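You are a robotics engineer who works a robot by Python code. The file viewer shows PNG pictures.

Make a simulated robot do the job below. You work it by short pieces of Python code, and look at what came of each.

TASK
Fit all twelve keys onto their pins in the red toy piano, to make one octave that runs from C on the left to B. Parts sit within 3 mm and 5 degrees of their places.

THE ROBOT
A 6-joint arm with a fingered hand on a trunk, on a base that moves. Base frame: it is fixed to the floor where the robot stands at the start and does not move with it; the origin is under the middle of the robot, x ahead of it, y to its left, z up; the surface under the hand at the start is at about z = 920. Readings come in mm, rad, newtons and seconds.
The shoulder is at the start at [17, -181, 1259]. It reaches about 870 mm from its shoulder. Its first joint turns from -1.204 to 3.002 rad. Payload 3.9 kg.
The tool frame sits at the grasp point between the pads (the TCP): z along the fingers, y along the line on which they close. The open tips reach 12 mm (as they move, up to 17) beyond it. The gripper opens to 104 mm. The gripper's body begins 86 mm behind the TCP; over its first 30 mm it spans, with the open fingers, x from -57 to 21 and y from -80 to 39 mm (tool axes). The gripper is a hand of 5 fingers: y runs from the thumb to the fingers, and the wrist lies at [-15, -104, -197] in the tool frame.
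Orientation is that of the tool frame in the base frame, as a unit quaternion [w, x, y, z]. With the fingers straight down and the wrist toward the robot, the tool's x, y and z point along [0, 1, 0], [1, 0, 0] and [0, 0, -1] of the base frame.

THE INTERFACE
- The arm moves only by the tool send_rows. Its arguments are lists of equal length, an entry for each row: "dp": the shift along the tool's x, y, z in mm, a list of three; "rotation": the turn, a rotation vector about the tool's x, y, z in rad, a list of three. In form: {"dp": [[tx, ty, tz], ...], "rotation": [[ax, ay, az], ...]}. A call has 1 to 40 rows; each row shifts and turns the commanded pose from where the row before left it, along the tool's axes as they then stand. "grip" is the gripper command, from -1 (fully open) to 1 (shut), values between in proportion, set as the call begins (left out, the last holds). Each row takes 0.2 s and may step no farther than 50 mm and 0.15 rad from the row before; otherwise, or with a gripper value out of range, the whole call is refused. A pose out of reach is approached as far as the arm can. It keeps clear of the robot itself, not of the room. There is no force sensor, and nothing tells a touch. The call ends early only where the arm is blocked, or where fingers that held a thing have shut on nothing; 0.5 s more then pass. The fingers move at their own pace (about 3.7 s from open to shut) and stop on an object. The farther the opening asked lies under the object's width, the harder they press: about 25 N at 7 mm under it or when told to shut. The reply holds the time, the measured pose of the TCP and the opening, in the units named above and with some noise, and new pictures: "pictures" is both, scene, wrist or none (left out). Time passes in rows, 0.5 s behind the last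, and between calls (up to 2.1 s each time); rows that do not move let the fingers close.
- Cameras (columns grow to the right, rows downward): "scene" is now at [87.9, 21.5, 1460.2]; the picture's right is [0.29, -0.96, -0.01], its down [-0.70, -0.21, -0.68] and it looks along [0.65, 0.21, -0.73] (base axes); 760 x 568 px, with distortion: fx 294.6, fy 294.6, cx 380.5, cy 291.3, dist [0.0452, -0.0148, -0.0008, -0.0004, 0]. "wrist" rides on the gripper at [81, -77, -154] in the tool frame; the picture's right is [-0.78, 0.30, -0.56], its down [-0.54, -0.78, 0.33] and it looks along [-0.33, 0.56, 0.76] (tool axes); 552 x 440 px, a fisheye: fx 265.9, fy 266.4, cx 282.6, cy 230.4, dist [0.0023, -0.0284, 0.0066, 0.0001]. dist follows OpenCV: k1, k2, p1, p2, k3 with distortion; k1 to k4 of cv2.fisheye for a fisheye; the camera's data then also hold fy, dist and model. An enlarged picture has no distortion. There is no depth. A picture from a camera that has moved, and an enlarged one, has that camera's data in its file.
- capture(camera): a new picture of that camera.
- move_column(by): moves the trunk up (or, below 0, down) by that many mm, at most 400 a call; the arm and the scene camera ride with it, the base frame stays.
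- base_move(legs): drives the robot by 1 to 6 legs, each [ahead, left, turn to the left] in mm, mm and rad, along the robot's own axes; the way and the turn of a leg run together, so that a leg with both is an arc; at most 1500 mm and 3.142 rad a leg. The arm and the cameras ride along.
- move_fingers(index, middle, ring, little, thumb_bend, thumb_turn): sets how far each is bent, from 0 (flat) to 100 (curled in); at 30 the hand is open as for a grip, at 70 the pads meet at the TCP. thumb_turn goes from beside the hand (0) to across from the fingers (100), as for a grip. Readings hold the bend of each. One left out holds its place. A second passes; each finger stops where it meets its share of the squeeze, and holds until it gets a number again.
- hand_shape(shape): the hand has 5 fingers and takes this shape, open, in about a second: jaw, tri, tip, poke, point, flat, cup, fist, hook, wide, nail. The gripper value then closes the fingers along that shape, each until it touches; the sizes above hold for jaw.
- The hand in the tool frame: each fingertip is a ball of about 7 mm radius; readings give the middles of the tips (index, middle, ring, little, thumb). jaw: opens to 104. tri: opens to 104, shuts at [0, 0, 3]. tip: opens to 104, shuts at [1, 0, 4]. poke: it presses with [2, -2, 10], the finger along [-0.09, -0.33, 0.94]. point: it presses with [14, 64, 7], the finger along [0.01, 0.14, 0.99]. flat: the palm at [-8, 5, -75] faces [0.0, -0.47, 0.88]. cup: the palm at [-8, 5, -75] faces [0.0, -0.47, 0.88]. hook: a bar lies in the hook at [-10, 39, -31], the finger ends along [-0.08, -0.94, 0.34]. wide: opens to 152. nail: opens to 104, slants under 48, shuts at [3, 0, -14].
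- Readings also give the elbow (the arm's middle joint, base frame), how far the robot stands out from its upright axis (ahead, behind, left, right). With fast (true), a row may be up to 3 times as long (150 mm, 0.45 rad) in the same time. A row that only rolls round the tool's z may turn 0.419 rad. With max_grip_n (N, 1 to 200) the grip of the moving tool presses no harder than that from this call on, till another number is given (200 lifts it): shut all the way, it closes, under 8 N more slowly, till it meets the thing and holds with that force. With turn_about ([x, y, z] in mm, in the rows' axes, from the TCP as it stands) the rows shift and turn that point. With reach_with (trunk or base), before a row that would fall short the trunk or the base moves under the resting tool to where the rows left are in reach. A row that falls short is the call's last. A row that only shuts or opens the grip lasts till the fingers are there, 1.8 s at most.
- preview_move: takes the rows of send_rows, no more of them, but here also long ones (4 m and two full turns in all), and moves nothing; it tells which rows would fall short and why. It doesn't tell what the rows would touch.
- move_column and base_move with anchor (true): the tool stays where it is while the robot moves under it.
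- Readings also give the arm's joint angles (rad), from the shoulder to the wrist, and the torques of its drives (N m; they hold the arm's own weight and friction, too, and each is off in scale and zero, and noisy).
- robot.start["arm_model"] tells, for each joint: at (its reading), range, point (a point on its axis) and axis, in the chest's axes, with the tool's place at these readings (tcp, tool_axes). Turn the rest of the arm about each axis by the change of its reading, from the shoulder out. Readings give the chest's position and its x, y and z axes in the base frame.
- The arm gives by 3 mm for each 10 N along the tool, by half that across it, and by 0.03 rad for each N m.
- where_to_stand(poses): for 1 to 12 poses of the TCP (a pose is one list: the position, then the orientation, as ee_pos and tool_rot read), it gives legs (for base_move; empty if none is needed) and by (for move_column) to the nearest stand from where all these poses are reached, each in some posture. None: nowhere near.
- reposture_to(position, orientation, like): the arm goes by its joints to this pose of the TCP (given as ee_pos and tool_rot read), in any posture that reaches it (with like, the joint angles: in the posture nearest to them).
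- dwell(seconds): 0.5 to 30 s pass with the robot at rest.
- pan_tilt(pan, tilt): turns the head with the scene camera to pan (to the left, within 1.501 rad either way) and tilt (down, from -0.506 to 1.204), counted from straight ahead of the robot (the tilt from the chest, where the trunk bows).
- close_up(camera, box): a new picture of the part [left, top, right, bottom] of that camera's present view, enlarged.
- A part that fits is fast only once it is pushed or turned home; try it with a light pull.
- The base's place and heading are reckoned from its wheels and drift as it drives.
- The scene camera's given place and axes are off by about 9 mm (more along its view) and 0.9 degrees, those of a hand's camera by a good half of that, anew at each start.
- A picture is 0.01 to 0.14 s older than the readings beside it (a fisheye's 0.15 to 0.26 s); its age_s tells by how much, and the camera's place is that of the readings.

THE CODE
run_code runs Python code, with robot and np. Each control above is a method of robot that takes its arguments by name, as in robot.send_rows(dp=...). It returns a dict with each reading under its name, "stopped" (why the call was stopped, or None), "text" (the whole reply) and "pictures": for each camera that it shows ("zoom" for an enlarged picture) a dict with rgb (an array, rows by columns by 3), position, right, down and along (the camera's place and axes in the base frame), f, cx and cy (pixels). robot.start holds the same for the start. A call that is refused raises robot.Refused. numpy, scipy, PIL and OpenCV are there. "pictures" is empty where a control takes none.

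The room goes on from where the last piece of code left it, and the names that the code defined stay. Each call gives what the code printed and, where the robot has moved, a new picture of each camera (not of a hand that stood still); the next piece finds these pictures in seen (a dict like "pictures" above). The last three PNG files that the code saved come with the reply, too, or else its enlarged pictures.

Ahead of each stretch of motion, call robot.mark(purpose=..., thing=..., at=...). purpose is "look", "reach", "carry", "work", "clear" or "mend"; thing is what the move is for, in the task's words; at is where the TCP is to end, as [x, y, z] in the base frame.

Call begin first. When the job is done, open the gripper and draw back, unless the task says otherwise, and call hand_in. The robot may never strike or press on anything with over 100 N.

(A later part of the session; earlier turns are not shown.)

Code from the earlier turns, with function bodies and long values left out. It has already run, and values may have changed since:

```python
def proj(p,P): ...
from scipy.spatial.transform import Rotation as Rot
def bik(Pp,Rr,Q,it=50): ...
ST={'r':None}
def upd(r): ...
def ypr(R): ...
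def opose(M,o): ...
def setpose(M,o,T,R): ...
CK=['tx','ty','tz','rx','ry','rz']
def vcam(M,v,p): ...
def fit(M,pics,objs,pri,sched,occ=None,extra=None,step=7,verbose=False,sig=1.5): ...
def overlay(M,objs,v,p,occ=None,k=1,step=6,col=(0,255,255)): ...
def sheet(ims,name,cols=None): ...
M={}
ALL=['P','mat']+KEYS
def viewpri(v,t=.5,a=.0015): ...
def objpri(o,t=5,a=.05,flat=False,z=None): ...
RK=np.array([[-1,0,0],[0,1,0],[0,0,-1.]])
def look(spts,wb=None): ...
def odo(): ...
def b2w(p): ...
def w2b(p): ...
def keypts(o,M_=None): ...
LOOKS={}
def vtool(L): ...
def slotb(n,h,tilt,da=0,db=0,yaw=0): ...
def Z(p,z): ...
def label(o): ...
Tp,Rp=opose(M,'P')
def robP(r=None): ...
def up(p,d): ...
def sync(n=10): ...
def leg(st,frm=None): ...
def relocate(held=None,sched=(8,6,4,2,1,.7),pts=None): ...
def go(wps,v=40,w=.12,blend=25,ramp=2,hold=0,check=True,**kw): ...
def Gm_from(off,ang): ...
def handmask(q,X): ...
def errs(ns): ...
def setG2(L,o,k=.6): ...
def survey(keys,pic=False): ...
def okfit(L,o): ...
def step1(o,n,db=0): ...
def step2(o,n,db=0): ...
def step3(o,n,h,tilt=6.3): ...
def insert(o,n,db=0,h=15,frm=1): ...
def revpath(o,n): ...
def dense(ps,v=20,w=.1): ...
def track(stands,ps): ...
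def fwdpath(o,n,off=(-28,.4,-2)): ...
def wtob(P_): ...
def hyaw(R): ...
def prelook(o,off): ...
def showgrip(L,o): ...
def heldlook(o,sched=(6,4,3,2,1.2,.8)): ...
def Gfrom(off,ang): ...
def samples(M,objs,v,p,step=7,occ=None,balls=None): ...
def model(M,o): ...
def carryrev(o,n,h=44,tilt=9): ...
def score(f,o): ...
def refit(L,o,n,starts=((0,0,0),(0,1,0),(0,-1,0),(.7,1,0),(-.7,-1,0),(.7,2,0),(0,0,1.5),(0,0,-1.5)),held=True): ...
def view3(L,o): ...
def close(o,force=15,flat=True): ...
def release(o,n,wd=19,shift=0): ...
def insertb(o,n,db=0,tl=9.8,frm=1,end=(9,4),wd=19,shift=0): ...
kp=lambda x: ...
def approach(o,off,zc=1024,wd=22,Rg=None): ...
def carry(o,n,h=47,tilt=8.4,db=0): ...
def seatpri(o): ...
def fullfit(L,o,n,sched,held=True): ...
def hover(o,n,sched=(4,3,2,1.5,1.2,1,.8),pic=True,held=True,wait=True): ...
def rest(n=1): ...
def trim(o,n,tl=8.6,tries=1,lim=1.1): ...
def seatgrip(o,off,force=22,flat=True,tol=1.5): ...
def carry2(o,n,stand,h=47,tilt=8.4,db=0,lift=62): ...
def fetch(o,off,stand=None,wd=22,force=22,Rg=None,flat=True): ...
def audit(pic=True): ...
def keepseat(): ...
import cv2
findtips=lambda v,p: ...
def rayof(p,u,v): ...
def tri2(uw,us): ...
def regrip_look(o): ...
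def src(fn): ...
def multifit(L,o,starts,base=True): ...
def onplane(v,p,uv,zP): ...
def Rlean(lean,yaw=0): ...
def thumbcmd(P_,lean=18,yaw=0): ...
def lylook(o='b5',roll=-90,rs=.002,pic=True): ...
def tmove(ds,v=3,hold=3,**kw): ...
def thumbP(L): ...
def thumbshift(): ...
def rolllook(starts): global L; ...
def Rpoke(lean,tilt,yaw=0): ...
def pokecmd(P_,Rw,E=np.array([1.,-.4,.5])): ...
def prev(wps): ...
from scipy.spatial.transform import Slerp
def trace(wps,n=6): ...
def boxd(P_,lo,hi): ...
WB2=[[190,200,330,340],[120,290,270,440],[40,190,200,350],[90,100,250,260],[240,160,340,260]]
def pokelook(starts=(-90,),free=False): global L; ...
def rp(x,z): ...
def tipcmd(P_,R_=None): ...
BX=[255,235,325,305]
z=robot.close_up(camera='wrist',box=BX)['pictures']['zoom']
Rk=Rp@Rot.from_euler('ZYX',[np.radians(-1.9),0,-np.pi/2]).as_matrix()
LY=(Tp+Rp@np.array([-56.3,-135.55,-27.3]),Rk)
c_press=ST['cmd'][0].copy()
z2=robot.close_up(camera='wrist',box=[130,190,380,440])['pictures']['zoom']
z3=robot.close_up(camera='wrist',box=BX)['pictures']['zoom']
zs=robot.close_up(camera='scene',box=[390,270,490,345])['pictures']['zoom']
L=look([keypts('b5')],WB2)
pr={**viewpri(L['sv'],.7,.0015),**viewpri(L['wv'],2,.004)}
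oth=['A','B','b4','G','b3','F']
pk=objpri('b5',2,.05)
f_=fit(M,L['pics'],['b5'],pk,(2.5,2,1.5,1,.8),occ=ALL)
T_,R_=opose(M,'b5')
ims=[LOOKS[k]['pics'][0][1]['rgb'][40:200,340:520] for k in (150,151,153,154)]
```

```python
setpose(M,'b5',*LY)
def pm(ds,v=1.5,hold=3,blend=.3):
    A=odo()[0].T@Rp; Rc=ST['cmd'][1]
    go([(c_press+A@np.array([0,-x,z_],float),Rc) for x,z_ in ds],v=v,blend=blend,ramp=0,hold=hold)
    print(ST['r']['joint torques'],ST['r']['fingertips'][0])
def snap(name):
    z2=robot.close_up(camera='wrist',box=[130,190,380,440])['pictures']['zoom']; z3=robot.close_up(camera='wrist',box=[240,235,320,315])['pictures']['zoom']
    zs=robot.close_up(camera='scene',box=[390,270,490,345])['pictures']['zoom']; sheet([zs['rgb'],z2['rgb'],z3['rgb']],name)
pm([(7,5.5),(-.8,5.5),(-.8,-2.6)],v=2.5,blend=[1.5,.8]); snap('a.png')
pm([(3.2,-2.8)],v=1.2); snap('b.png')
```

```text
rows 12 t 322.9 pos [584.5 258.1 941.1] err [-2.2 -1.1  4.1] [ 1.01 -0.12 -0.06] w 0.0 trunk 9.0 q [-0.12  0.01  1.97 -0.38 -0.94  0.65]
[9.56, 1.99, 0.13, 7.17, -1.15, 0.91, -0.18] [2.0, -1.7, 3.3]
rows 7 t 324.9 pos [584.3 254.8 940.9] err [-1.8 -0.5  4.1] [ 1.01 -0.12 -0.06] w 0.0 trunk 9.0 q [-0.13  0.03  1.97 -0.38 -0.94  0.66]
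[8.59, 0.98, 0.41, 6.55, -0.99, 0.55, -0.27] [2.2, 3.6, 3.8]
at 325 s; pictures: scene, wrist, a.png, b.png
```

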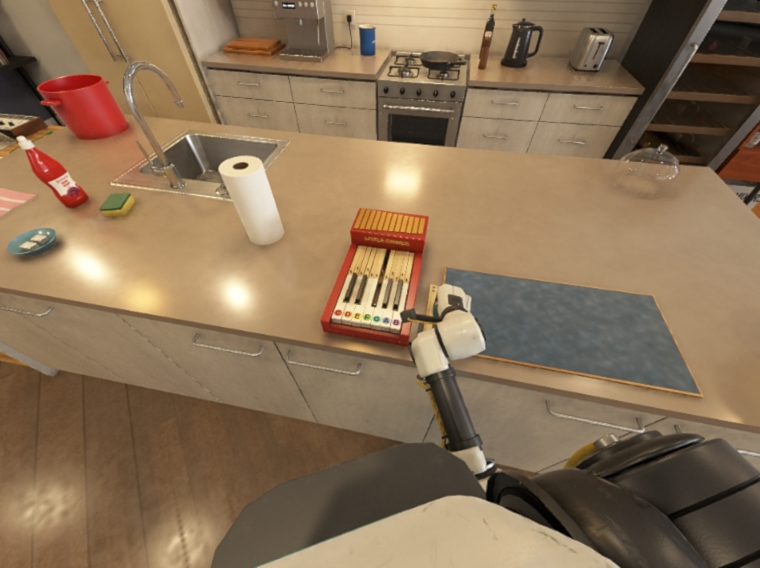

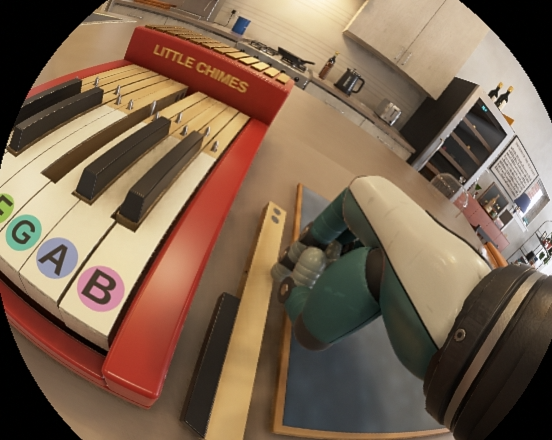

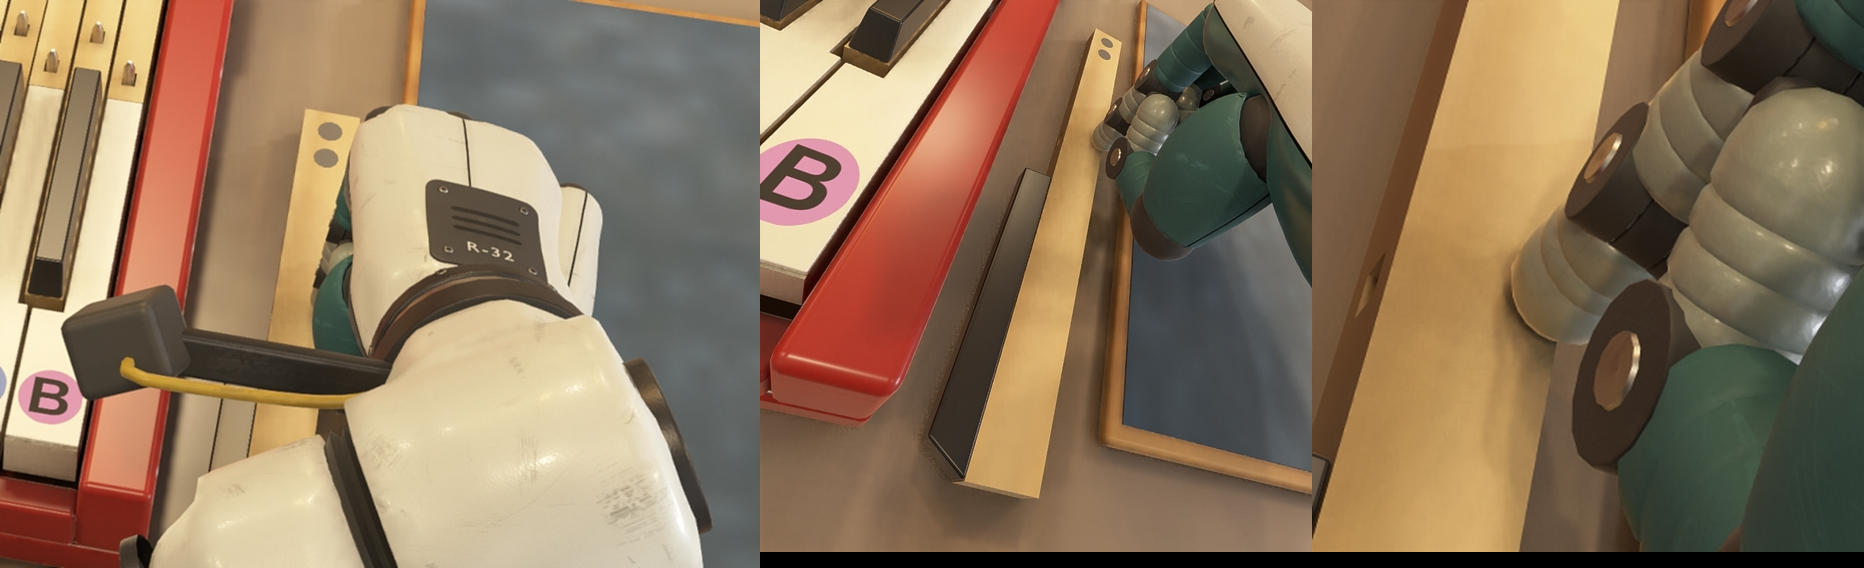

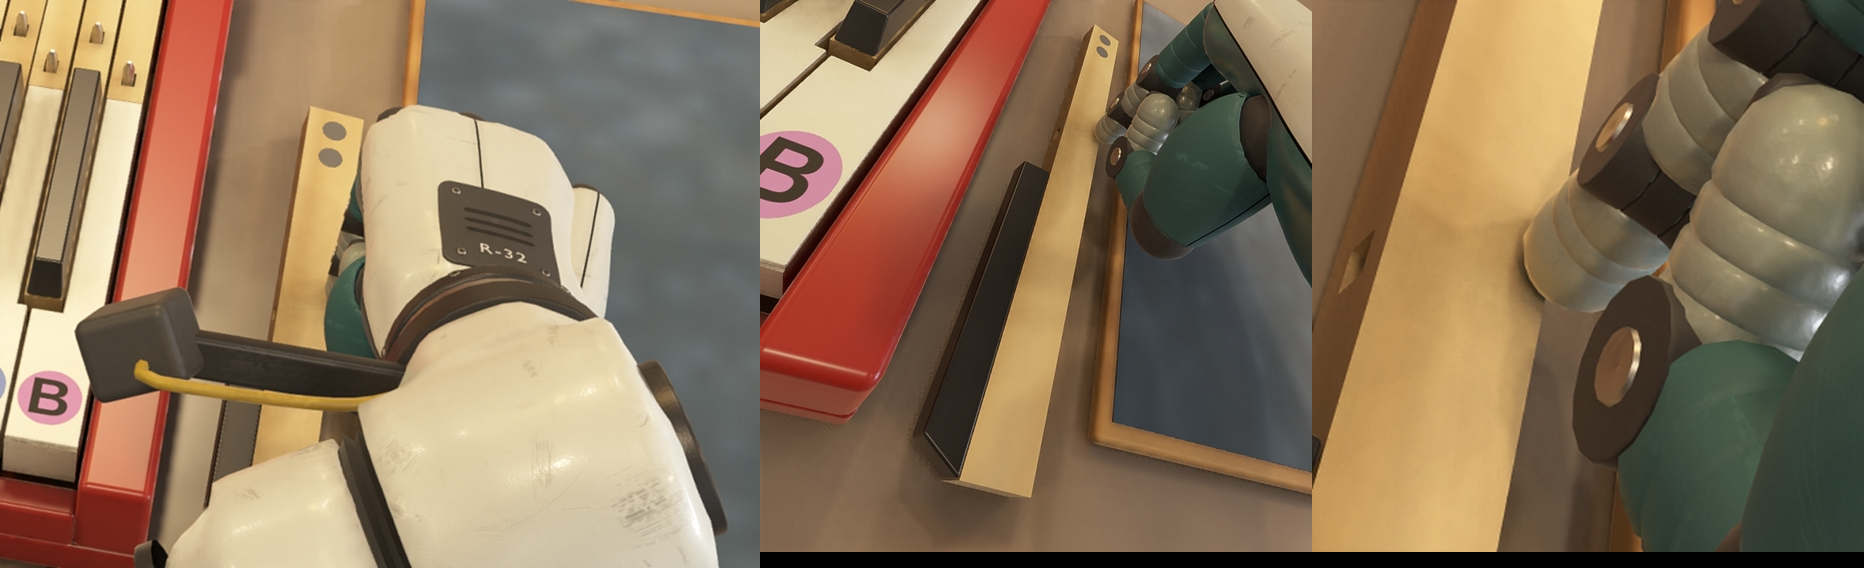

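```python
pm([(6.5,-5.0)],v=1.3,hold=2); snap('a.png')
```

```text
rows 6 t 326.2 pos [585.4 252.  937. ] err [-0.2 -0.   2.4] [ 1.09 -0.05 -0.05] w 0.0 trunk 9.0 q [-0.13  0.04  1.96 -0.37 -0.93  0.67]
[10.64, 2.28, 0.22, 8.49, -1.36, 1.15, -0.21] [2.9, 0.4, 3.3]
at 326 s; pictures: scene, wrist, a.png
```

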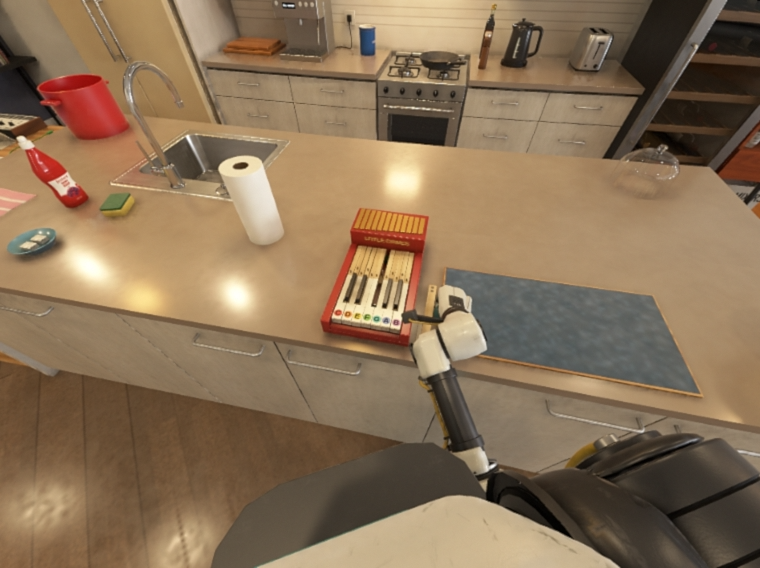

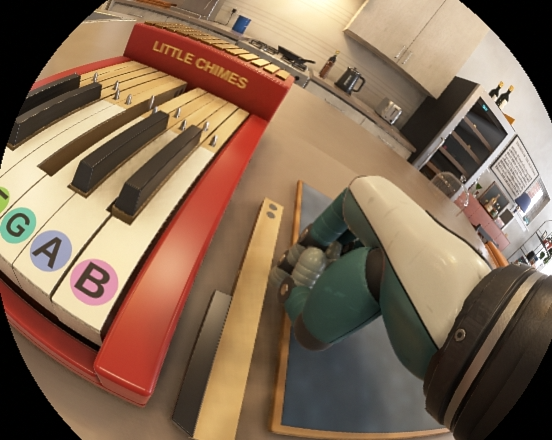

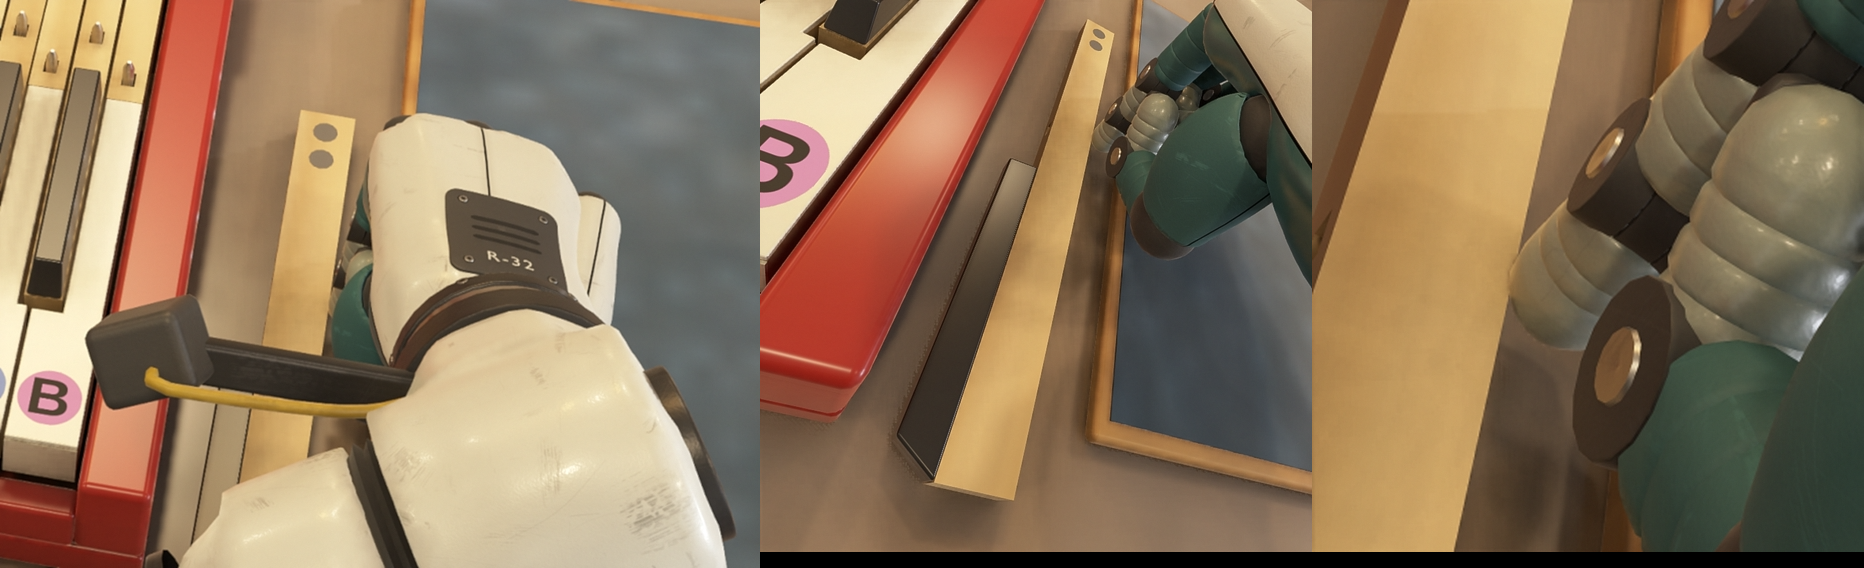

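```python
LY=(Tp+Rp@np.array([-56.3,-133.8,-27.3]),LY[1]); setpose(M,'b5',*LY)
Ik=np.array([-26.2+6.5,6.22-8,8.3]); Tk_=np.array([-115.5-7.7,6.22-8.7,-5.])
It=np.array([5.,52,3.5]); Tt=np.array([0.,-52,2.5])
def handink(tilt):
    u=(Ik-Tk_)/np.linalg.norm(Ik-Tk_); v=(It-Tt)/np.linalg.norm(It-Tt)
    R0_=np.array([[0,0,1],[1,0,0],[0,1,0.]]).T
    w=R0_@v; ax=np.cross(w,u); R1=Rot.from_rotvec(ax/np.linalg.norm(ax)*np.arcsin(np.linalg.norm(ax))).as_matrix()@R0_
    R2=Rot.from_rotvec(u*np.radians(tilt)).as_matrix()@R1
    return (Ik+Tk_)/2-R2@(It+Tt)/2,R2
EH=np.array([1.,-.4,1.0])
def hcmd(key,G,up=0,E=None):
    T_,R_=key; E=EH if E is None else E
    return (w2b(T_+R_@G[0]+Rp@(np.array([0,0,up])-E)),odo()[0].T@R_@G[1])
ZM=-25.7
def keyat(a,b,z,roll,yaw=0): return (Tp+Rp@np.array([a,b,z],float),Rp@Rot.from_euler('ZYX',[yaw,0,roll],degrees=True).as_matrix())
K1=keyat(-10,-225,ZM+6.22,-90); K2=keyat(-10,-235,ZM+19.93,0)
seq=[hcmd(LY,handink(8),30),hcmd(LY,handink(8)),hcmd(K1,handink(8)),hcmd(K1,handink(-42)),hcmd(K2,handink(-42))]
r=ST['r']; Cp=np.array(r['chest position']); Ca=np.array(r['chest axes']).T
trace(seq,2)
for p,R in seq:
    f=lambda x:(Rp.T@(b2w(p+R@np.array(x))-Tp)-[0,0,ZM]).round().tolist()
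    print('wrist',f([-15,-104,-197]),'cam',f([81,-77,-154]),'little',f([-50,15,-35]),f([-58,0,-70]),'left',f([24,-50,-60]),f([22,45,-35]))
print(prev(seq))
```

```text
[[-0.1  -0.02  0.    2.09 -0.27 -1.2   0.5 ]] (array([ True]), array([0.379]))
[[-0.05 -0.09  0.    2.18 -0.23 -1.48  0.39]] (array([ True]), array([0.307]))
[[-0.07 -0.09  0.    2.14 -0.22 -1.43  0.41]] (array([ True]), array([0.311]))
[[-0.09 -0.09  0.    2.11 -0.22 -1.38  0.42]] (array([ True]), array([0.315]))
[[-0.12  0.19  0.    2.13 -0.   -1.37  0.55]] (array([ True]), array([0.384]))
[[-0.18  0.49  0.    2.12  0.21 -1.28  0.71]] (array([ True]), array([0.398]))
[[-0.01  0.07  0.    1.98 -0.42 -1.44  0.26]] (array([ True]), array([0.468]))
[[ 0.03 -0.14  0.    1.74 -0.98 -1.29  0.15]] (array([ True]), array([0.262]))
[[-0.2   0.38  0.    2.13 -0.   -1.27  0.66]] (array([ True]), array([0.379]))
[[-0.6   0.9   0.    1.94  0.29 -0.15  1.5 ]] (array([ True]), array([0.548]))
wrist [-230.0, -179.0, 226.0] cam [-207.0, -77.0, 196.0] little [-111.0, -186.0, 60.0] [-125.0, -199.0, 93.0] left [-179.0, -119.0, 95.0] [-84.0, -113.0, 70.0]
wrist [-230.0, -179.0, 196.0] cam [-207.0, -77.0, 166.0] little [-111.0, -186.0, 30.0] [-125.0, -199.0, 63.0] left [-179.0, -119.0, 65.0] [-84.0, -113.0, 40.0]
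wrist [-182.0, -276.0, 203.0] cam [-163.0, -173.0, 174.0] little [-63.0, -279.0, 38.0] [-77.0, -293.0, 71.0] left [-133.0, -214.0, 73.0] [-39.0, -205.0, 48.0]
wrist [-203.0, -114.0, 164.0] cam [-177.0, -68.0, 69.0] little [-68.0, -235.0, 71.0] [-86.0, -220.0, 102.0] left [-139.0, -170.0, 38.0] [-42.0, -179.0, 24.0]
wrist [-203.0, -394.0, 130.0] cam [-177.0, -299.0, 175.0] little [-68.0, -301.0, 8.0] [-86.0, -331.0, 24.0] left [-139.0, -268.0, 73.0] [-42.0, -253.0, 65.0]
would fall short: row 1, 2, 4, 5 (row 1: the arm would meet the robot's body; short by 66.0 mm and 0.262 rad; another posture of the arm reaches the last pose; with reach_with the robot looks for a place from which the rows are in reach)
fingertips at the last pose, as now bent (base frame): [[545.0, 181.0, 952.0], [531.0, 138.0, 977.0], [526.0, 122.0, 969.0], [523.0, 110.0, 964.0], [534.0, 152.0, 984.0]]
at 326 s; pictures: scene, wrist
```

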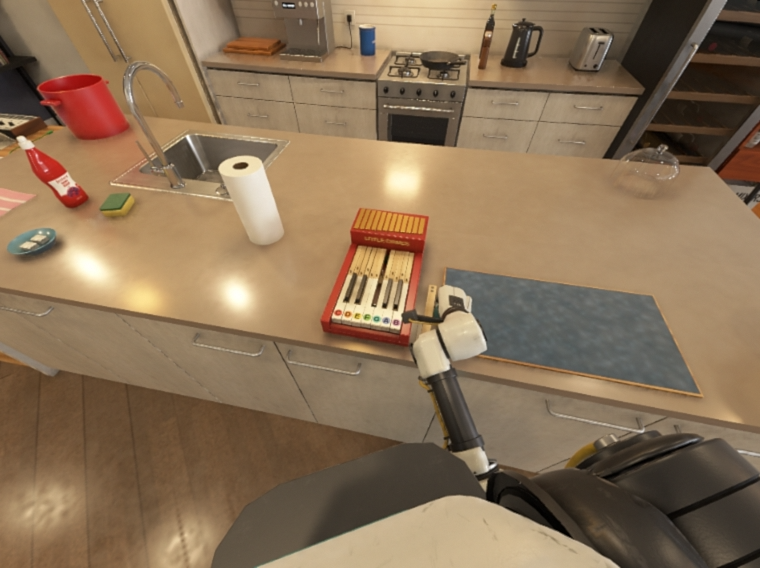

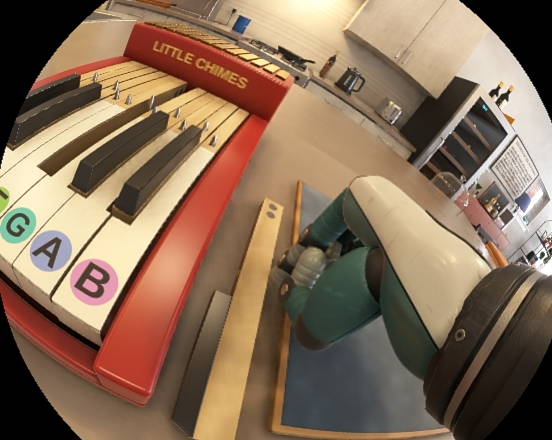

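```python
print(robP())
rb=robP(); Ro=odo()[0]
Hb=Rp@Rot.from_euler('z',rb[2],degrees=True).as_matrix(); ob=Tp+Rp@np.array([rb[0],rb[1],0.])
cl=Hb.T@(b2w(Cp)-ob); Cl=Hb.T@Ro@Ca; print(cl,Cl.round(3))
def hw(key,G,up=0): return (key[0]+key[1]@G[0]+[0,0,up],key[1]@G[1])
def scan(stands,ps,Q0):
    S=np.array(stands,float); H=np.array([Rp@Rot.from_euler('z',h,degrees=True).as_matrix() for h in S[:,2]]); O=Tp+np.c_[S[:,:2],np.zeros(len(S))]@Rp.T
    C_=O+H@cl; A_=H@Cl; Q=np.tile(Q0,(len(S),1)).astype(float); m=np.full((len(S),5),9.); Qs=[]
    for (p,R),(q,Rq) in zip([ps[0]]+ps[:-1],ps):
        sl=Slerp([0,1],Rot.from_matrix([R,Rq]))
        for t in (.2,.4,.6,.8,1):
            out=bik(np.einsum('nji,nj->ni',A_,(1-t)*p+t*q-C_),A_.transpose(0,2,1)@sl(t).as_matrix(),Q.copy(),it=20); Q=out[0]
            m=np.minimum(m,np.c_[Q[:,1]-(.0-.2*Q[:,0]),-Q[:,5]-.3,Q[:,5]+2.0,2.4-Q[:,3],np.where(out[1],Q[:,3]-.5,-9)])
        Qs.append(Q.copy())
    return m,np.array(Qs)
stands=[(a,b,h) for a in (-590,-640,-690) for b in (-90,-60,-30,0,30) for h in (20,27,34,41)]
Gn=(np.array([-43,1,7.]),Rot.from_euler('x',3,degrees=True).as_matrix()@RK)
best=[]
for b1_,y1 in ((-300,0),(-300,-15),(-320,-25)):
    K1=keyat(0,b1_,ZM+6.22,-90,y1); K2=keyat(0,b1_+20,ZM+19.93,0,y1+15)
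    ps=[hw(LY,handink(8),40),hw(LY,handink(8)),hw(K1,handink(8)),hw(K1,handink(-42)),hw(K2,handink(-42)),hw(K2,handink(-42),40),hw(K2,Gn,40),hw(K2,Gn),hw(K2,Gn,80),hw(slotb('F#',58,15),Gn),hw(slotb('F#',14,15),Gn)]
    m,Qs=scan(stands,ps,ST['r']['joint angles'])
    for i in np.argsort(-m.min(1))[:6]: print(b1_,y1,stands[i],m[i].round(2))
    i=np.argmax(m.min(1)); print(Qs[:,i].round(2))
```

```text
(np.float64(-590.7768144084569), np.float64(-119.82879464606316), np.float64(27.562549259221598))
[-27.18    0.895 388.538] [[ 1.    -0.001  0.   ]
 [ 0.001  1.    -0.002]
 [-0.     0.002  1.   ]]
-300 0 (-640, -60, 20) [0.08 0.39 0.   0.35 0.35]
-300 0 (-640, -30, 20) [ 0.19  0.37 -0.01  0.32  0.21]
-300 0 (-590, -60, 20) [-0.02  0.03  0.1   0.2   0.78]
-300 0 (-640, -90, 20) [-0.03  0.45  0.01  0.39  0.44]
-300 0 (-640, -90, 27) [ 0.13 -0.06  0.14  0.3   0.61]
-300 0 (-590, -90, 20) [-0.15  0.18  0.1   0.24  0.84]
[[ 0.1   0.07  0.    2.05 -0.01 -1.5   0.37]
 [ 0.05  0.06  0.    1.97 -0.02 -1.37  0.37]
 [-0.06  0.77  0.    1.82  0.6  -1.06  0.53]
 [ 0.12  0.16  0.    1.64 -0.64 -1.22  0.09]
 [ 0.01  0.99  0.    1.33  2.02 -0.86 -0.28]
 [-0.05  1.11  0.    1.44  2.1  -0.79 -0.21]
 [ 0.76  0.65  0.    0.99  1.2  -1.94 -1.59]
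 [ 0.77  0.61  0.    0.85  1.12 -1.87 -1.71]
 [ 0.78  0.68  0.    1.08  1.26 -2.   -1.5 ]
 [ 0.63  0.07  0.    1.54  0.64 -1.66 -1.11]
 [ 0.59  0.07  0.    1.47  0.63 -1.56 -1.18]]
-300 -15 (-640, 0, 20) [0.27 0.09 0.19 0.29 0.47]
-300 -15 (-690, -90, 20) [0.06 0.3  0.18 0.56 0.19]
-300 -15 (-690, -30, 27) [0.37 0.04 0.22 0.4  0.18]
-300 -15 (-640, 30, 20) [0.34 0.01 0.16 0.28 0.33]
-300 -15 (-640, -30, 20) [ 0.19 -0.01  0.21  0.32  0.57]
-300 -15 (-690, -60, 20) [ 0.15  0.27  0.17  0.52 -0.02]
[[-0.    0.37  0.    2.11  0.22 -1.44  0.53]
 [-0.04  0.33  0.    2.02  0.18 -1.32  0.49]
 [-0.11  0.82  0.    1.81  0.46 -1.06  0.84]
 [ 0.21  0.22  0.    1.5  -0.68 -1.36  0.29]
 [-0.26  1.17  0.    1.46  2.28 -0.46 -0.26]
 [-0.37  1.37  0.    1.52  2.61 -0.39 -0.4 ]
 [ 0.62  0.8   0.    1.09  1.36 -1.76 -1.41]
 [ 0.63  0.75  0.    0.97  1.3  -1.72 -1.51]
 [ 0.64  0.84  0.    1.17  1.41 -1.81 -1.32]
 [ 0.58  0.24  0.    1.62  0.81 -1.66 -1.1 ]
 [ 0.53  0.23  0.    1.55  0.79 -1.57 -1.17]]
-320 -25 (-690, -60, 20) [0.15 0.11 0.28 0.52 0.31]
-320 -25 (-690, -90, 20) [0.06 0.18 0.28 0.56 0.41]
-320 -25 (-690, -30, 20) [0.25 0.05 0.26 0.49 0.14]
-320 -25 (-640, -90, 20) [-0.03  0.01  0.31  0.39  0.77]
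-320 -25 (-640, -60, 20) [ 0.08 -0.13  0.32  0.35  0.76]
-320 -25 (-640, 0, 20) [ 0.28 -0.15  0.34  0.29  0.59]
[[ 0.23  0.12  0.    1.88  0.04 -1.46  0.37]
 [ 0.19  0.11  0.    1.8   0.03 -1.33  0.37]
 [ 0.22  0.48  0.    1.61  0.15 -1.26  0.78]
 [ 0.52  0.11  0.    1.05 -0.85 -1.39  0.48]
 [-0.1   0.86  0.    1.59  1.22 -0.43  0.59]
 [-0.15  0.97  0.    1.69  1.14 -0.41  0.79]
 [ 0.78  0.65  0.    0.95  1.16 -1.66 -1.3 ]
 [ 0.79  0.62  0.    0.81  1.12 -1.59 -1.41]
 [ 0.79  0.68  0.    1.04  1.19 -1.72 -1.21]
 [ 0.79  0.1   0.    1.26  0.66 -1.57 -1.2 ]
 [ 0.75  0.09  0.    1.18  0.66 -1.47 -1.27]]
at 326 s; pictures: none, as the robot has not moved
```

```python
stands=[(-635,-45,20),(-625,-35,21),(-640,-50,22),(-630,-30,18)]
for a1,b1_,y1,a2,b2_,y2 in ((0,-300,-5,0,-260,5),(0,-300,-5,-10,-240,5),(0,-300,-5,0,-280,8),(-10,-295,0,-10,-250,10)):
    K1=keyat(a1,b1_,ZM+6.22,-90,y1); K2=keyat(a2,b2_,ZM+19.93,-4,y2)
    ps=[hw(LY,handink(8),40),hw(LY,handink(8)),hw(K1,handink(8)),hw(K1,handink(-42)),hw(K2,handink(-42)),hw(K2,handink(-42),25),hw(K2,Gn,40),hw(K2,Gn),hw(K2,Gn,70),hw(slotb('F#',58,15),Gn),hw(slotb('F#',14,15),Gn)]
    m,Qs=scan(stands,ps,ST['r']['joint angles']); print((a1,b1_,y1,a2,b2_,y2)); print(m.round(2))
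print(Qs[:,0].round(2))
```

```text
(0, -300, -5, 0, -260, 5)
[[ 0.12  0.1   0.14  0.32  0.67]
 [ 0.18 -0.02  0.18  0.26  0.75]
 [ 0.16  0.01  0.17  0.31  0.69]
 [ 0.13  0.18  0.11  0.31  0.64]]
(0, -300, -5, -10, -240, 5)
[[ 0.12  0.07  0.15  0.32  0.78]
 [ 0.18 -0.11  0.2   0.26  0.85]
 [ 0.16 -0.03  0.18  0.31  0.79]
 [ 0.13  0.14  0.12  0.31  0.75]]
(0, -300, -5, 0, -280, 8)
[[0.12 0.21 0.1  0.32 0.58]
 [0.18 0.09 0.14 0.26 0.66]
 [0.16 0.15 0.13 0.31 0.6 ]
 [0.13 0.29 0.07 0.31 0.54]]
(-10, -295, 0, -10, -250, 10)
[[0.12 0.2  0.09 0.32 0.7 ]
 [0.18 0.1  0.13 0.26 0.77]
 [0.16 0.12 0.12 0.31 0.71]
 [0.13 0.28 0.06 0.31 0.66]]
[[ 0.07  0.14  0.    2.08  0.04 -1.5   0.4 ]
 [ 0.02  0.12  0.    2.    0.03 -1.37  0.39]
 [-0.15  0.86  0.    1.87  0.62 -1.    0.61]
 [ 0.06  0.19  0.    1.7  -0.62 -1.23  0.1 ]
 [-0.2   1.07  0.    1.62  1.86 -0.56 -0.03]
 [-0.25  1.17  0.    1.68  1.93 -0.5   0.01]
 [ 0.6   0.66  0.    1.29  1.24 -1.87 -1.36]
 [ 0.58  0.62  0.    1.2   1.18 -1.81 -1.45]
 [ 0.62  0.69  0.    1.34  1.28 -1.91 -1.29]
 [ 0.6   0.11  0.    1.59  0.68 -1.67 -1.1 ]
 [ 0.56  0.1   0.    1.52  0.67 -1.58 -1.17]]
at 326 s; pictures: none, as the robot has not moved
```

```python
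robot.mark(purpose='mend',thing=label('b5'),at=hcmd(LY,handink(8))[0].tolist())
tmove([(0,-4,12),(0,-22,66)],v=14,hold=0,blend=6,ramp=1)
r=upd(robot.base_move(legs=[leg((-635,-45,20))])); print('base',r['time'],r['stopped'])
assert not r['stopped']
r=upd(robot.hand_shape(shape='tip')); print(r['time'],r['fingertips'],r['bend'])
sync(); relocate('b5')
print(Rp.T@(b2w(ST['cmd'][0])-Tp))
```

```text
rows 6 t 327.9 pos [ 582.5  229.1 1003.5] err [ 0.1 -1.2  2.9] [ 1.   -0.14  0.01] w 0.0 trunk 9.0 q [-0.11  0.16  2.16 -0.26 -1.15  0.65]
base 329.6 None
330.4 [[0.2, 57.2, 3.5], [-8.7, -4.1, -46.9], [-25.2, -6.4, -55.4], [-36.6, -7.6, -61.0], [0.0, -54.6, 3.6]] [31.0, 93.0, 95.0, 96.0, 35.0, 98.0]
aim-reading [1.  0.3 0.3] [-0.2  -0.   -0.24] aim-tracked [-55.9  11.1   2.5] rms 0.29
o155.x=1.91(0.40)  o155.y=-1.07(0.49)  o155.yaw=-0.37(0.03)  S155.tx=0.00(0.30)  S155.ty=0.33(0.27)  S155.tz=0.40(0.25)  S155.rx=-0.02(0.02)  S155.ry=0.02(0.03)  S155.rz=-0.02(0.03)
{('S155', 'P'): (478, 0.85), ('S155', 'C'): (293, 0.98), ('S155', 'D'): (294, 0.94), ('S155', 'E'): (290, 0.83), ('S155', 'F'): (305, 0.8), ('S155', 'G'): (359, 0.95), ('S155', 'A'): (492, 0.97), ('S155', 'B'): (465, 0.87), ('S155', 'b1'): (188, 0.84), ('S155', 'b2'): (180, 0.78), ('S155', 'b3'): (300, 0.81), ('S155', 'b4'): (252, 0.92)} [-629.9  -43.8   20.1]
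[-109.389 -181.572   46.743]
at 331 s; pictures: scene, wrist, 1571_zoom.png, 1572_zoom.png
```

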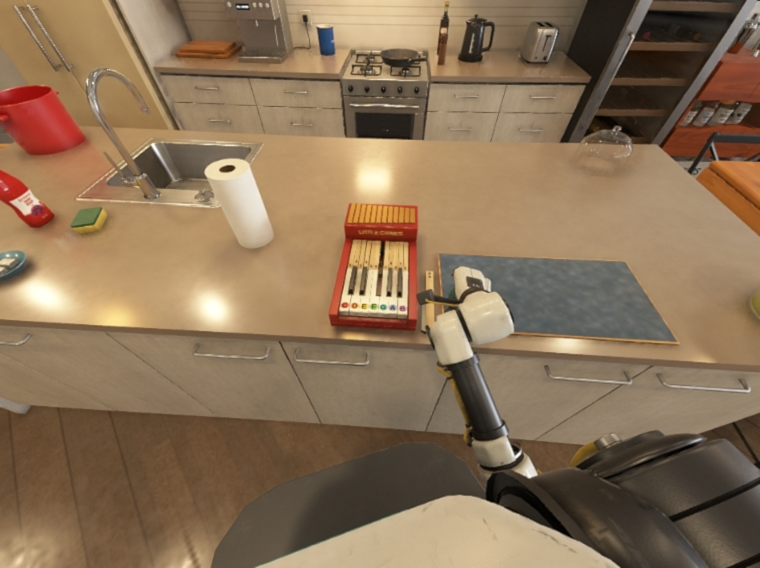

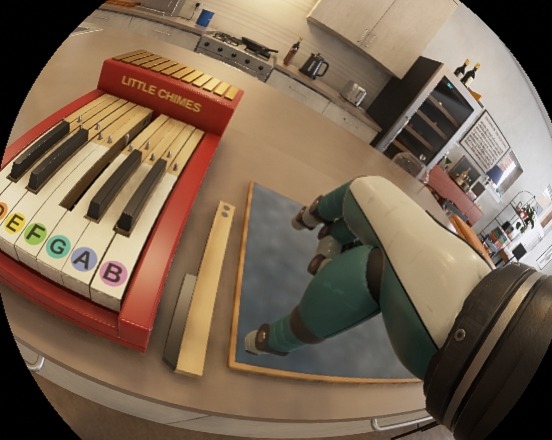

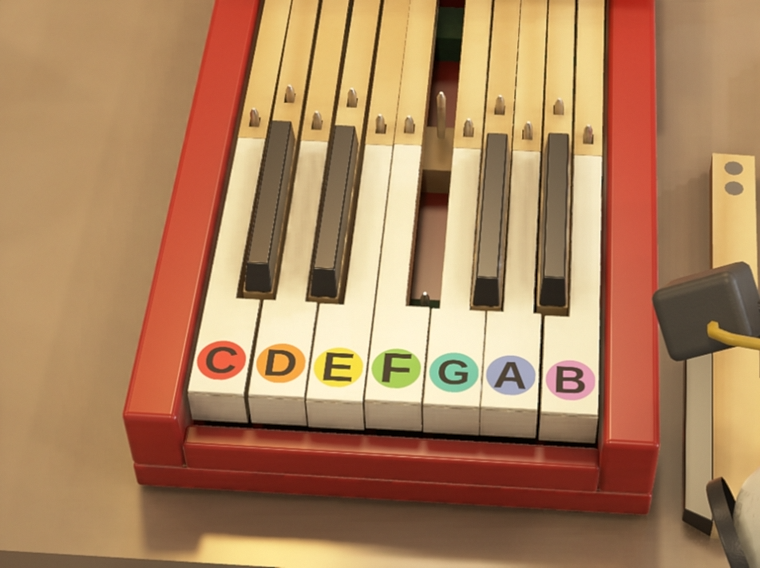

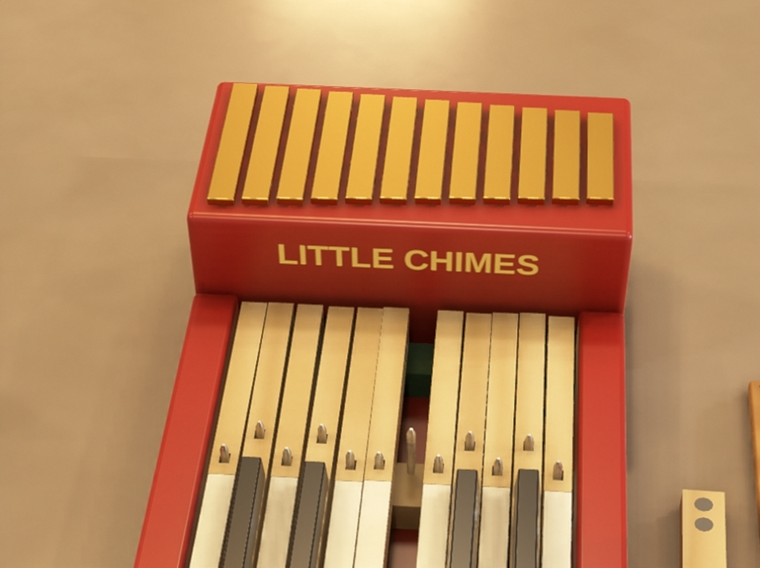

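```python
It=np.array([.8,52,3.6]); Tt=np.array([0.,-52,3.2])
WB3=[[215,160,355,300],[170,270,310,410],[40,170,200,330],[90,60,250,220],[130,200,290,360]]
def piv_report(o='b5'):
    T_,R_=opose(M,o); print('key',(Rp.T@(T_-Tp)).round(1),np.degrees(ypr(Rp.T@R_)).round(1))
def tiplook(z0=None,roll=-90,rs=.002,usep=True,boxes=None,pic=True,ps=.001):
    global L
    L=look([keypts('b5')],boxes or WB3)
    pr={**viewpri(L['sv'],.7,.0015),**viewpri(L['wv'],1.5,.003)}; oth=['A','B','b4','G','b3','F'] if usep else []
    for k in oth: pr.update(seatpri(k))
    for k,v in zip(CK,[1.5,-.5,.3,0,0,0]): M[L['wv']+'.'+k]=v; pr[L['wv']+'.'+k]=(v,pr[L['wv']+'.'+k][1])
    if usep: fit(M,L['pics'],['P']+oth,pr,(3,2,1.5,1,.8),occ=ALL)
    pk=objpri('b5',3,.05); pk['b5.pit']=(0,ps); pk['b5.rol']=(np.radians(roll),rs)
    if z0 is not None: pk['b5.z']=(Tp[2]+z0,.3)
    wp=[x for x in L['pics'] if x[0]==L['wv']]
    fit(M,wp,['b5'],pk,(3,2,1.5,1),occ=ALL); pr.update(pk)
    L['f']=fit(M,L['pics'],(['P'] if usep else [])+oth+['b5'],pr,(1.2,1,.8),occ=ALL)
    print({k:v for k,v in L['f']['st'].items() if k[1] in ('b5','P','B')},[round(float(M[L['wv']+'.'+k]),3) for k in CK]); piv_report()
    tipshow(pic)
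def tipshow(pic=True):
    pv,Rv=vtool(L); T_,R_=opose(M,'b5'); L['G']=(R_.T@(pv-T_),R_.T@Rv); ft=np.array(L['r']['fingertips'])[[0,4]]
    L['e']=Rp.T@(pv-b2w(ST['cmd'][0]))
    print('tips',ft.tolist(),'in key',[(L['G'][0]+L['G'][1]@f).round(1).tolist() for f in ft],'nominal',[(L['G'][0]+L['G'][1]@f).round(1).tolist() for f in (It,Tt)],'vis-cmd',L['e'].round(1))
    ims=[]
    for v,p in L['pics'][:3]:
        im=np.array(overlay(M,['b5'],v,p)).copy(); c=vcam(M,v,p)
        for f in ft:
            tw=pv+Rv@f; uv=np.ravel(proj(c,tw)[0]); d=np.linalg.norm(tw-b2w(np.array(p['position'])))
            cv2.circle(im,(int(uv[0]),int(uv[1])),int(6.8*p['f']/d),(255,255,0),1)
        ims.append(im)
    if pic: sheet(ims,'a.png')
setpose(M,'b5',*LY); tiplook(-27.3,pic=False); LY=opose(M,'b5')
go([hcmd(LY,handink(10),48),hcmd(LY,handink(8),18)],v=12,w=.07,blend=[10],ramp=2,hold=4)
tiplook(-27.3); print(Ik,Tk_)
```

```text
{('S156', 'P'): (111, 0.84), ('S156', 'B'): (274, 0.91), ('S156', 'b5'): (57, 0.91), ('W156', 'b5'): (522, 0.89), ('W156', 'P'): (342, 0.92), ('W156', 'B'): (419, 0.95)} [2.64, -1.384, -0.729, 0.001, 0.001, 0.001]
key [ -57.2 -134.6  -27.4] [ -1.5  -0.  -90. ]
tips [[0.2, 57.2, 3.5], [0.0, -54.6, 3.6]] in key [[2.8, -90.6, -57.8], [-101.8, -54.6, -41.7]] nominal [[-2.0, -88.9, -56.5], [-99.6, -55.8, -42.1]] vis-cmd [-1.1 -1.6  1.4]
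rows 15 t 333.8 pos [513.8 295.8 950.7] err [-0.1  2.  -0.7] [ 0.19 -0.09 -0.14] w 103.9 trunk 9.0 q [ 0.03  0.12  2.05  0.05 -1.43  0.35]
{('S157', 'P'): (108, 0.82), ('S157', 'B'): (122, 0.76), ('S157', 'b5'): (27, 0.67), ('W157', 'P'): (256, 0.98), ('W157', 'B'): (555, 0.94), ('W157', 'b5'): (161, 0.5)} [2.017, 0.64, -1.857, 0.002, 0.001, -0.0]
key [ -56.9 -133.1  -27.4] [ -0.2   0.  -90. ]
tips [[0.2, 57.4, 1.8], [-0.4, -59.3, 1.7]] in key [[-15.9, -20.8, 7.6], [-131.9, -20.9, -4.4]] nominal [[-21.3, -19.1, 8.0], [-124.7, -19.5, -3.0]] vis-cmd [-0.3  0.3  0.2]
[-19.7   -1.78   8.3 ] [-123.2    -2.48   -5.  ]
at 334 s; pictures: scene, wrist, a.png
```

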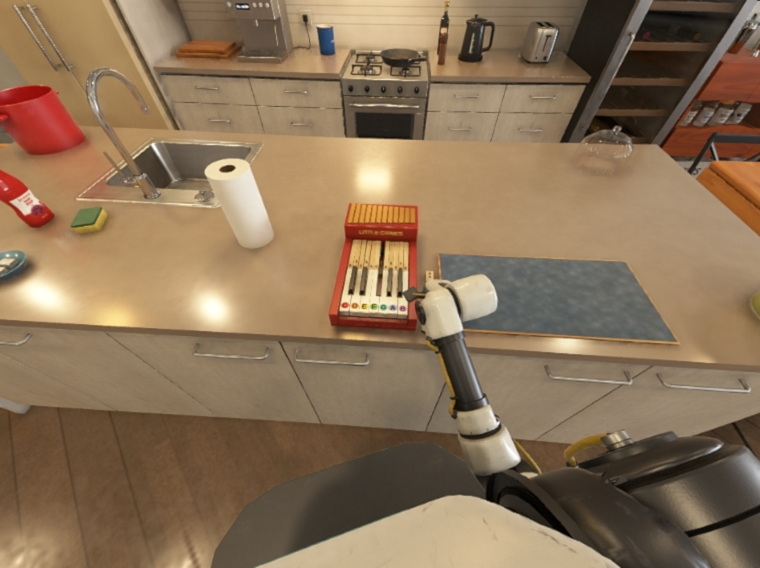

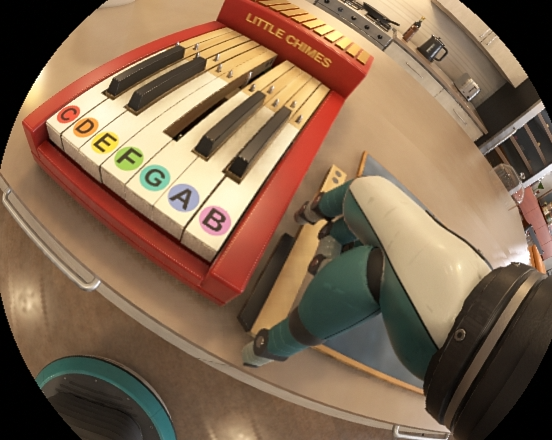

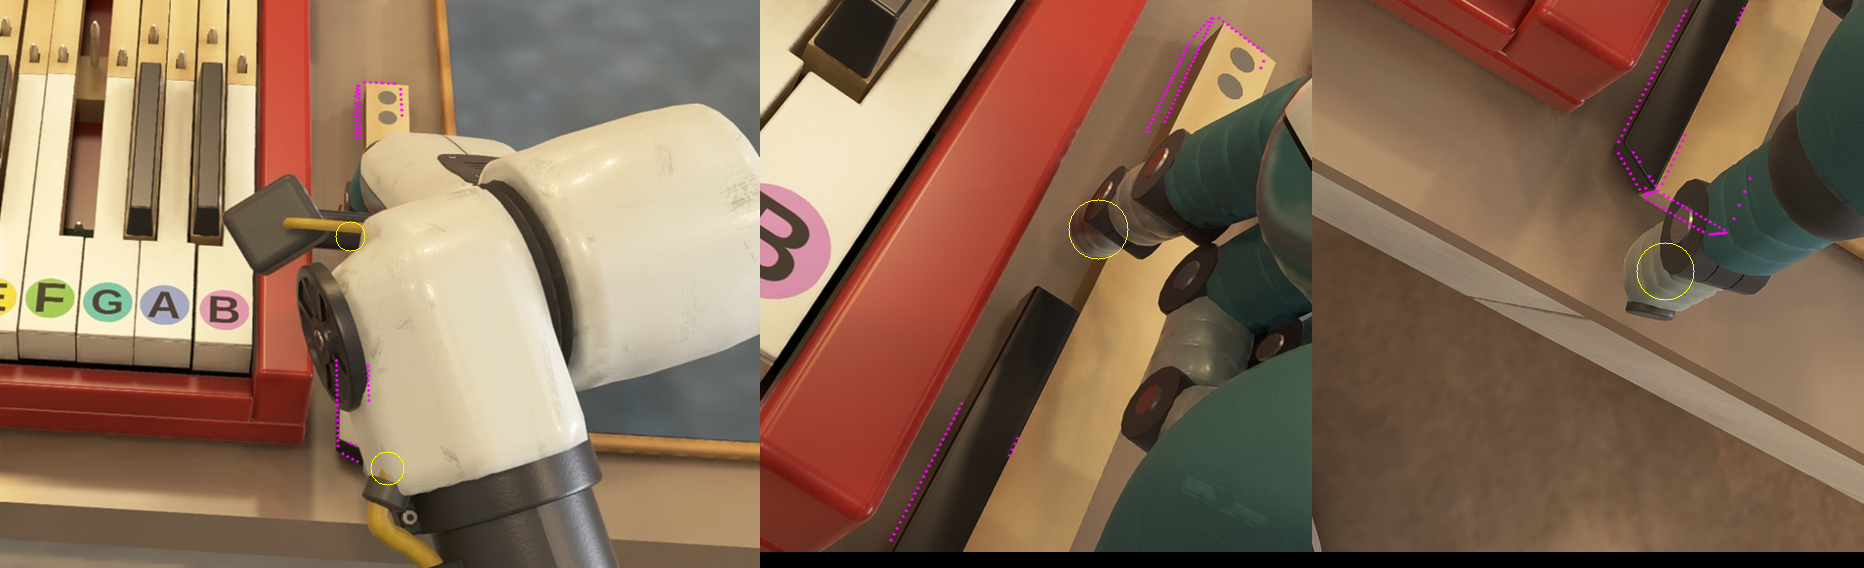

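```python
def fixlook(new=True):
    global L
    if new: L=look([keypts('b5')],WB3)
    pr={**viewpri(L['sv'],.7,.0015),**viewpri(L['wv'],1.5,.003)}; oth=['A','B','b4','G','b3','F','E']
    for k in oth: pr.update(seatpri(k))
    for k,v in zip(CK,[1.5,-.5,-.5,0,0,0]): M[L['wv']+'.'+k]=v; pr[L['wv']+'.'+k]=(v,pr[L['wv']+'.'+k][1])
    f_=fit(M,L['pics'],['P']+oth,pr,(3,2,1.5,1,.8),occ=ALL)
    print({k:v for k,v in f_['st'].items() if k[1] in ('P','B')},[round(float(M[L['wv']+'.'+k]),3) for k in CK]); tipshow()
setpose(M,'b5',*LY); fixlook(False)
```

```text
{('S157', 'P'): (108, 0.8), ('S157', 'B'): (109, 0.91), ('W157', 'P'): (256, 0.98), ('W157', 'B'): (466, 0.95)} [2.088, 0.425, -2.002, 0.001, 0.001, -0.001]
tips [[0.2, 57.4, 1.8], [-0.4, -59.3, 1.7]] in key [[-15.8, -21.0, 8.8], [-131.5, -21.2, -5.9]] nominal [[-21.2, -19.3, 9.0], [-124.4, -19.8, -4.4]] vis-cmd [-0.3  0.3  0.4]
at 334 s; pictures: a.png
```

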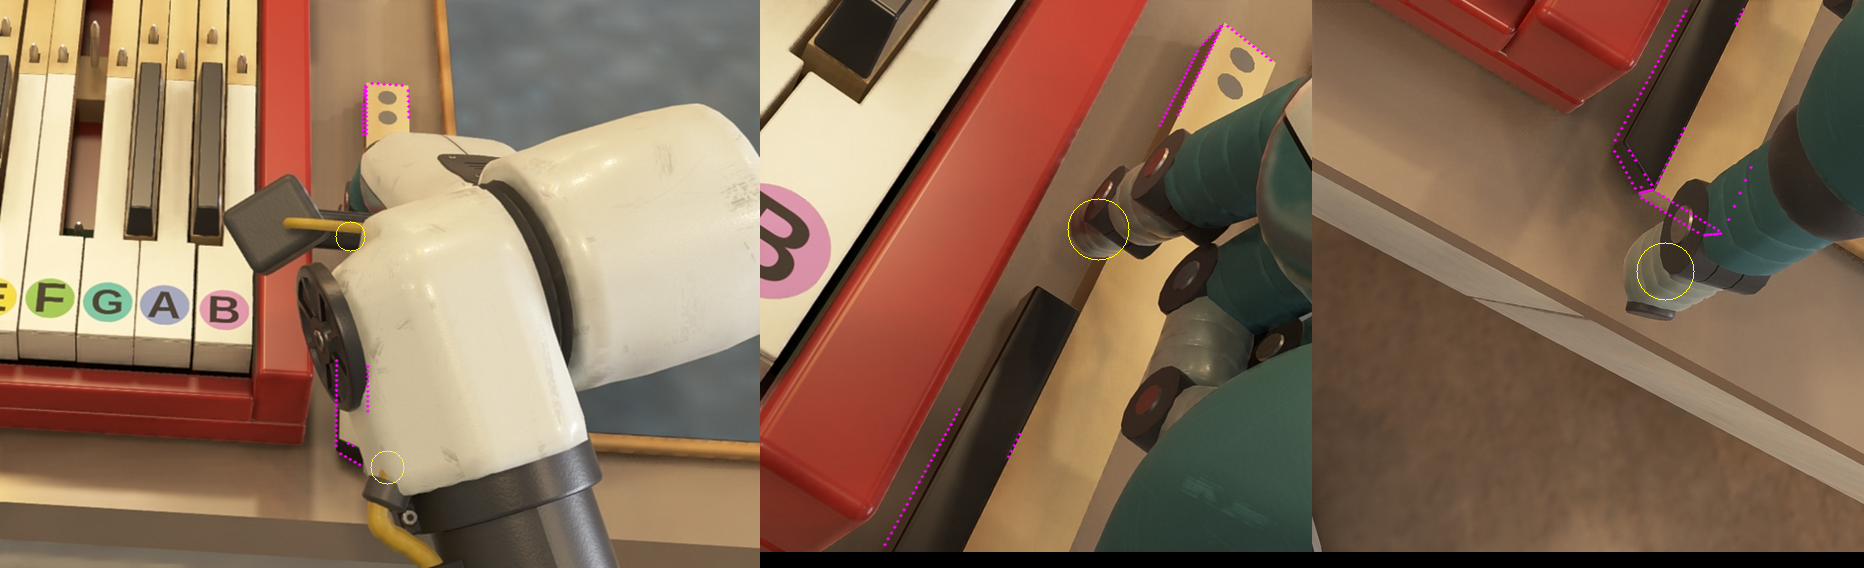

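```python
print(ST['r']['joint torques'])
tmove([(1.3,-.4,-19.3)],v=5,hold=4,ramp=1)
print(ST['r']['joint torques'])
fixlook()
```

```text
[13.16, 2.83, 0.2, 7.82, -1.02, 1.0, -0.11]
rows 9 t 335.6 pos [515.1 295.  930.5] err [ 0.   1.8 -1.6] [ 0.19 -0.09 -0.14] w 103.9 trunk 9.0 q [ 0.01  0.12  2.01  0.05 -1.37  0.35]
[12.94, 2.67, 0.22, 8.2, -0.99, 1.01, -0.2]
{('S158', 'P'): (108, 0.73), ('S158', 'B'): (90, 0.99), ('W158', 'P'): (214, 0.9), ('W158', 'B'): (468, 0.9)} [3.502, 1.204, -1.575, 0.002, -0.002, 0.001]
tips [[0.2, 57.4, 1.8], [-0.4, -59.3, 1.7]] in key [[-14.9, -1.2, 7.6], [-130.7, -1.5, -7.2]] nominal [[-20.4, 0.4, 7.8], [-123.5, -0.1, -5.7]] vis-cmd [-0.8 -0.6 -0. ]
at 336 s; pictures: scene, wrist, a.png
```

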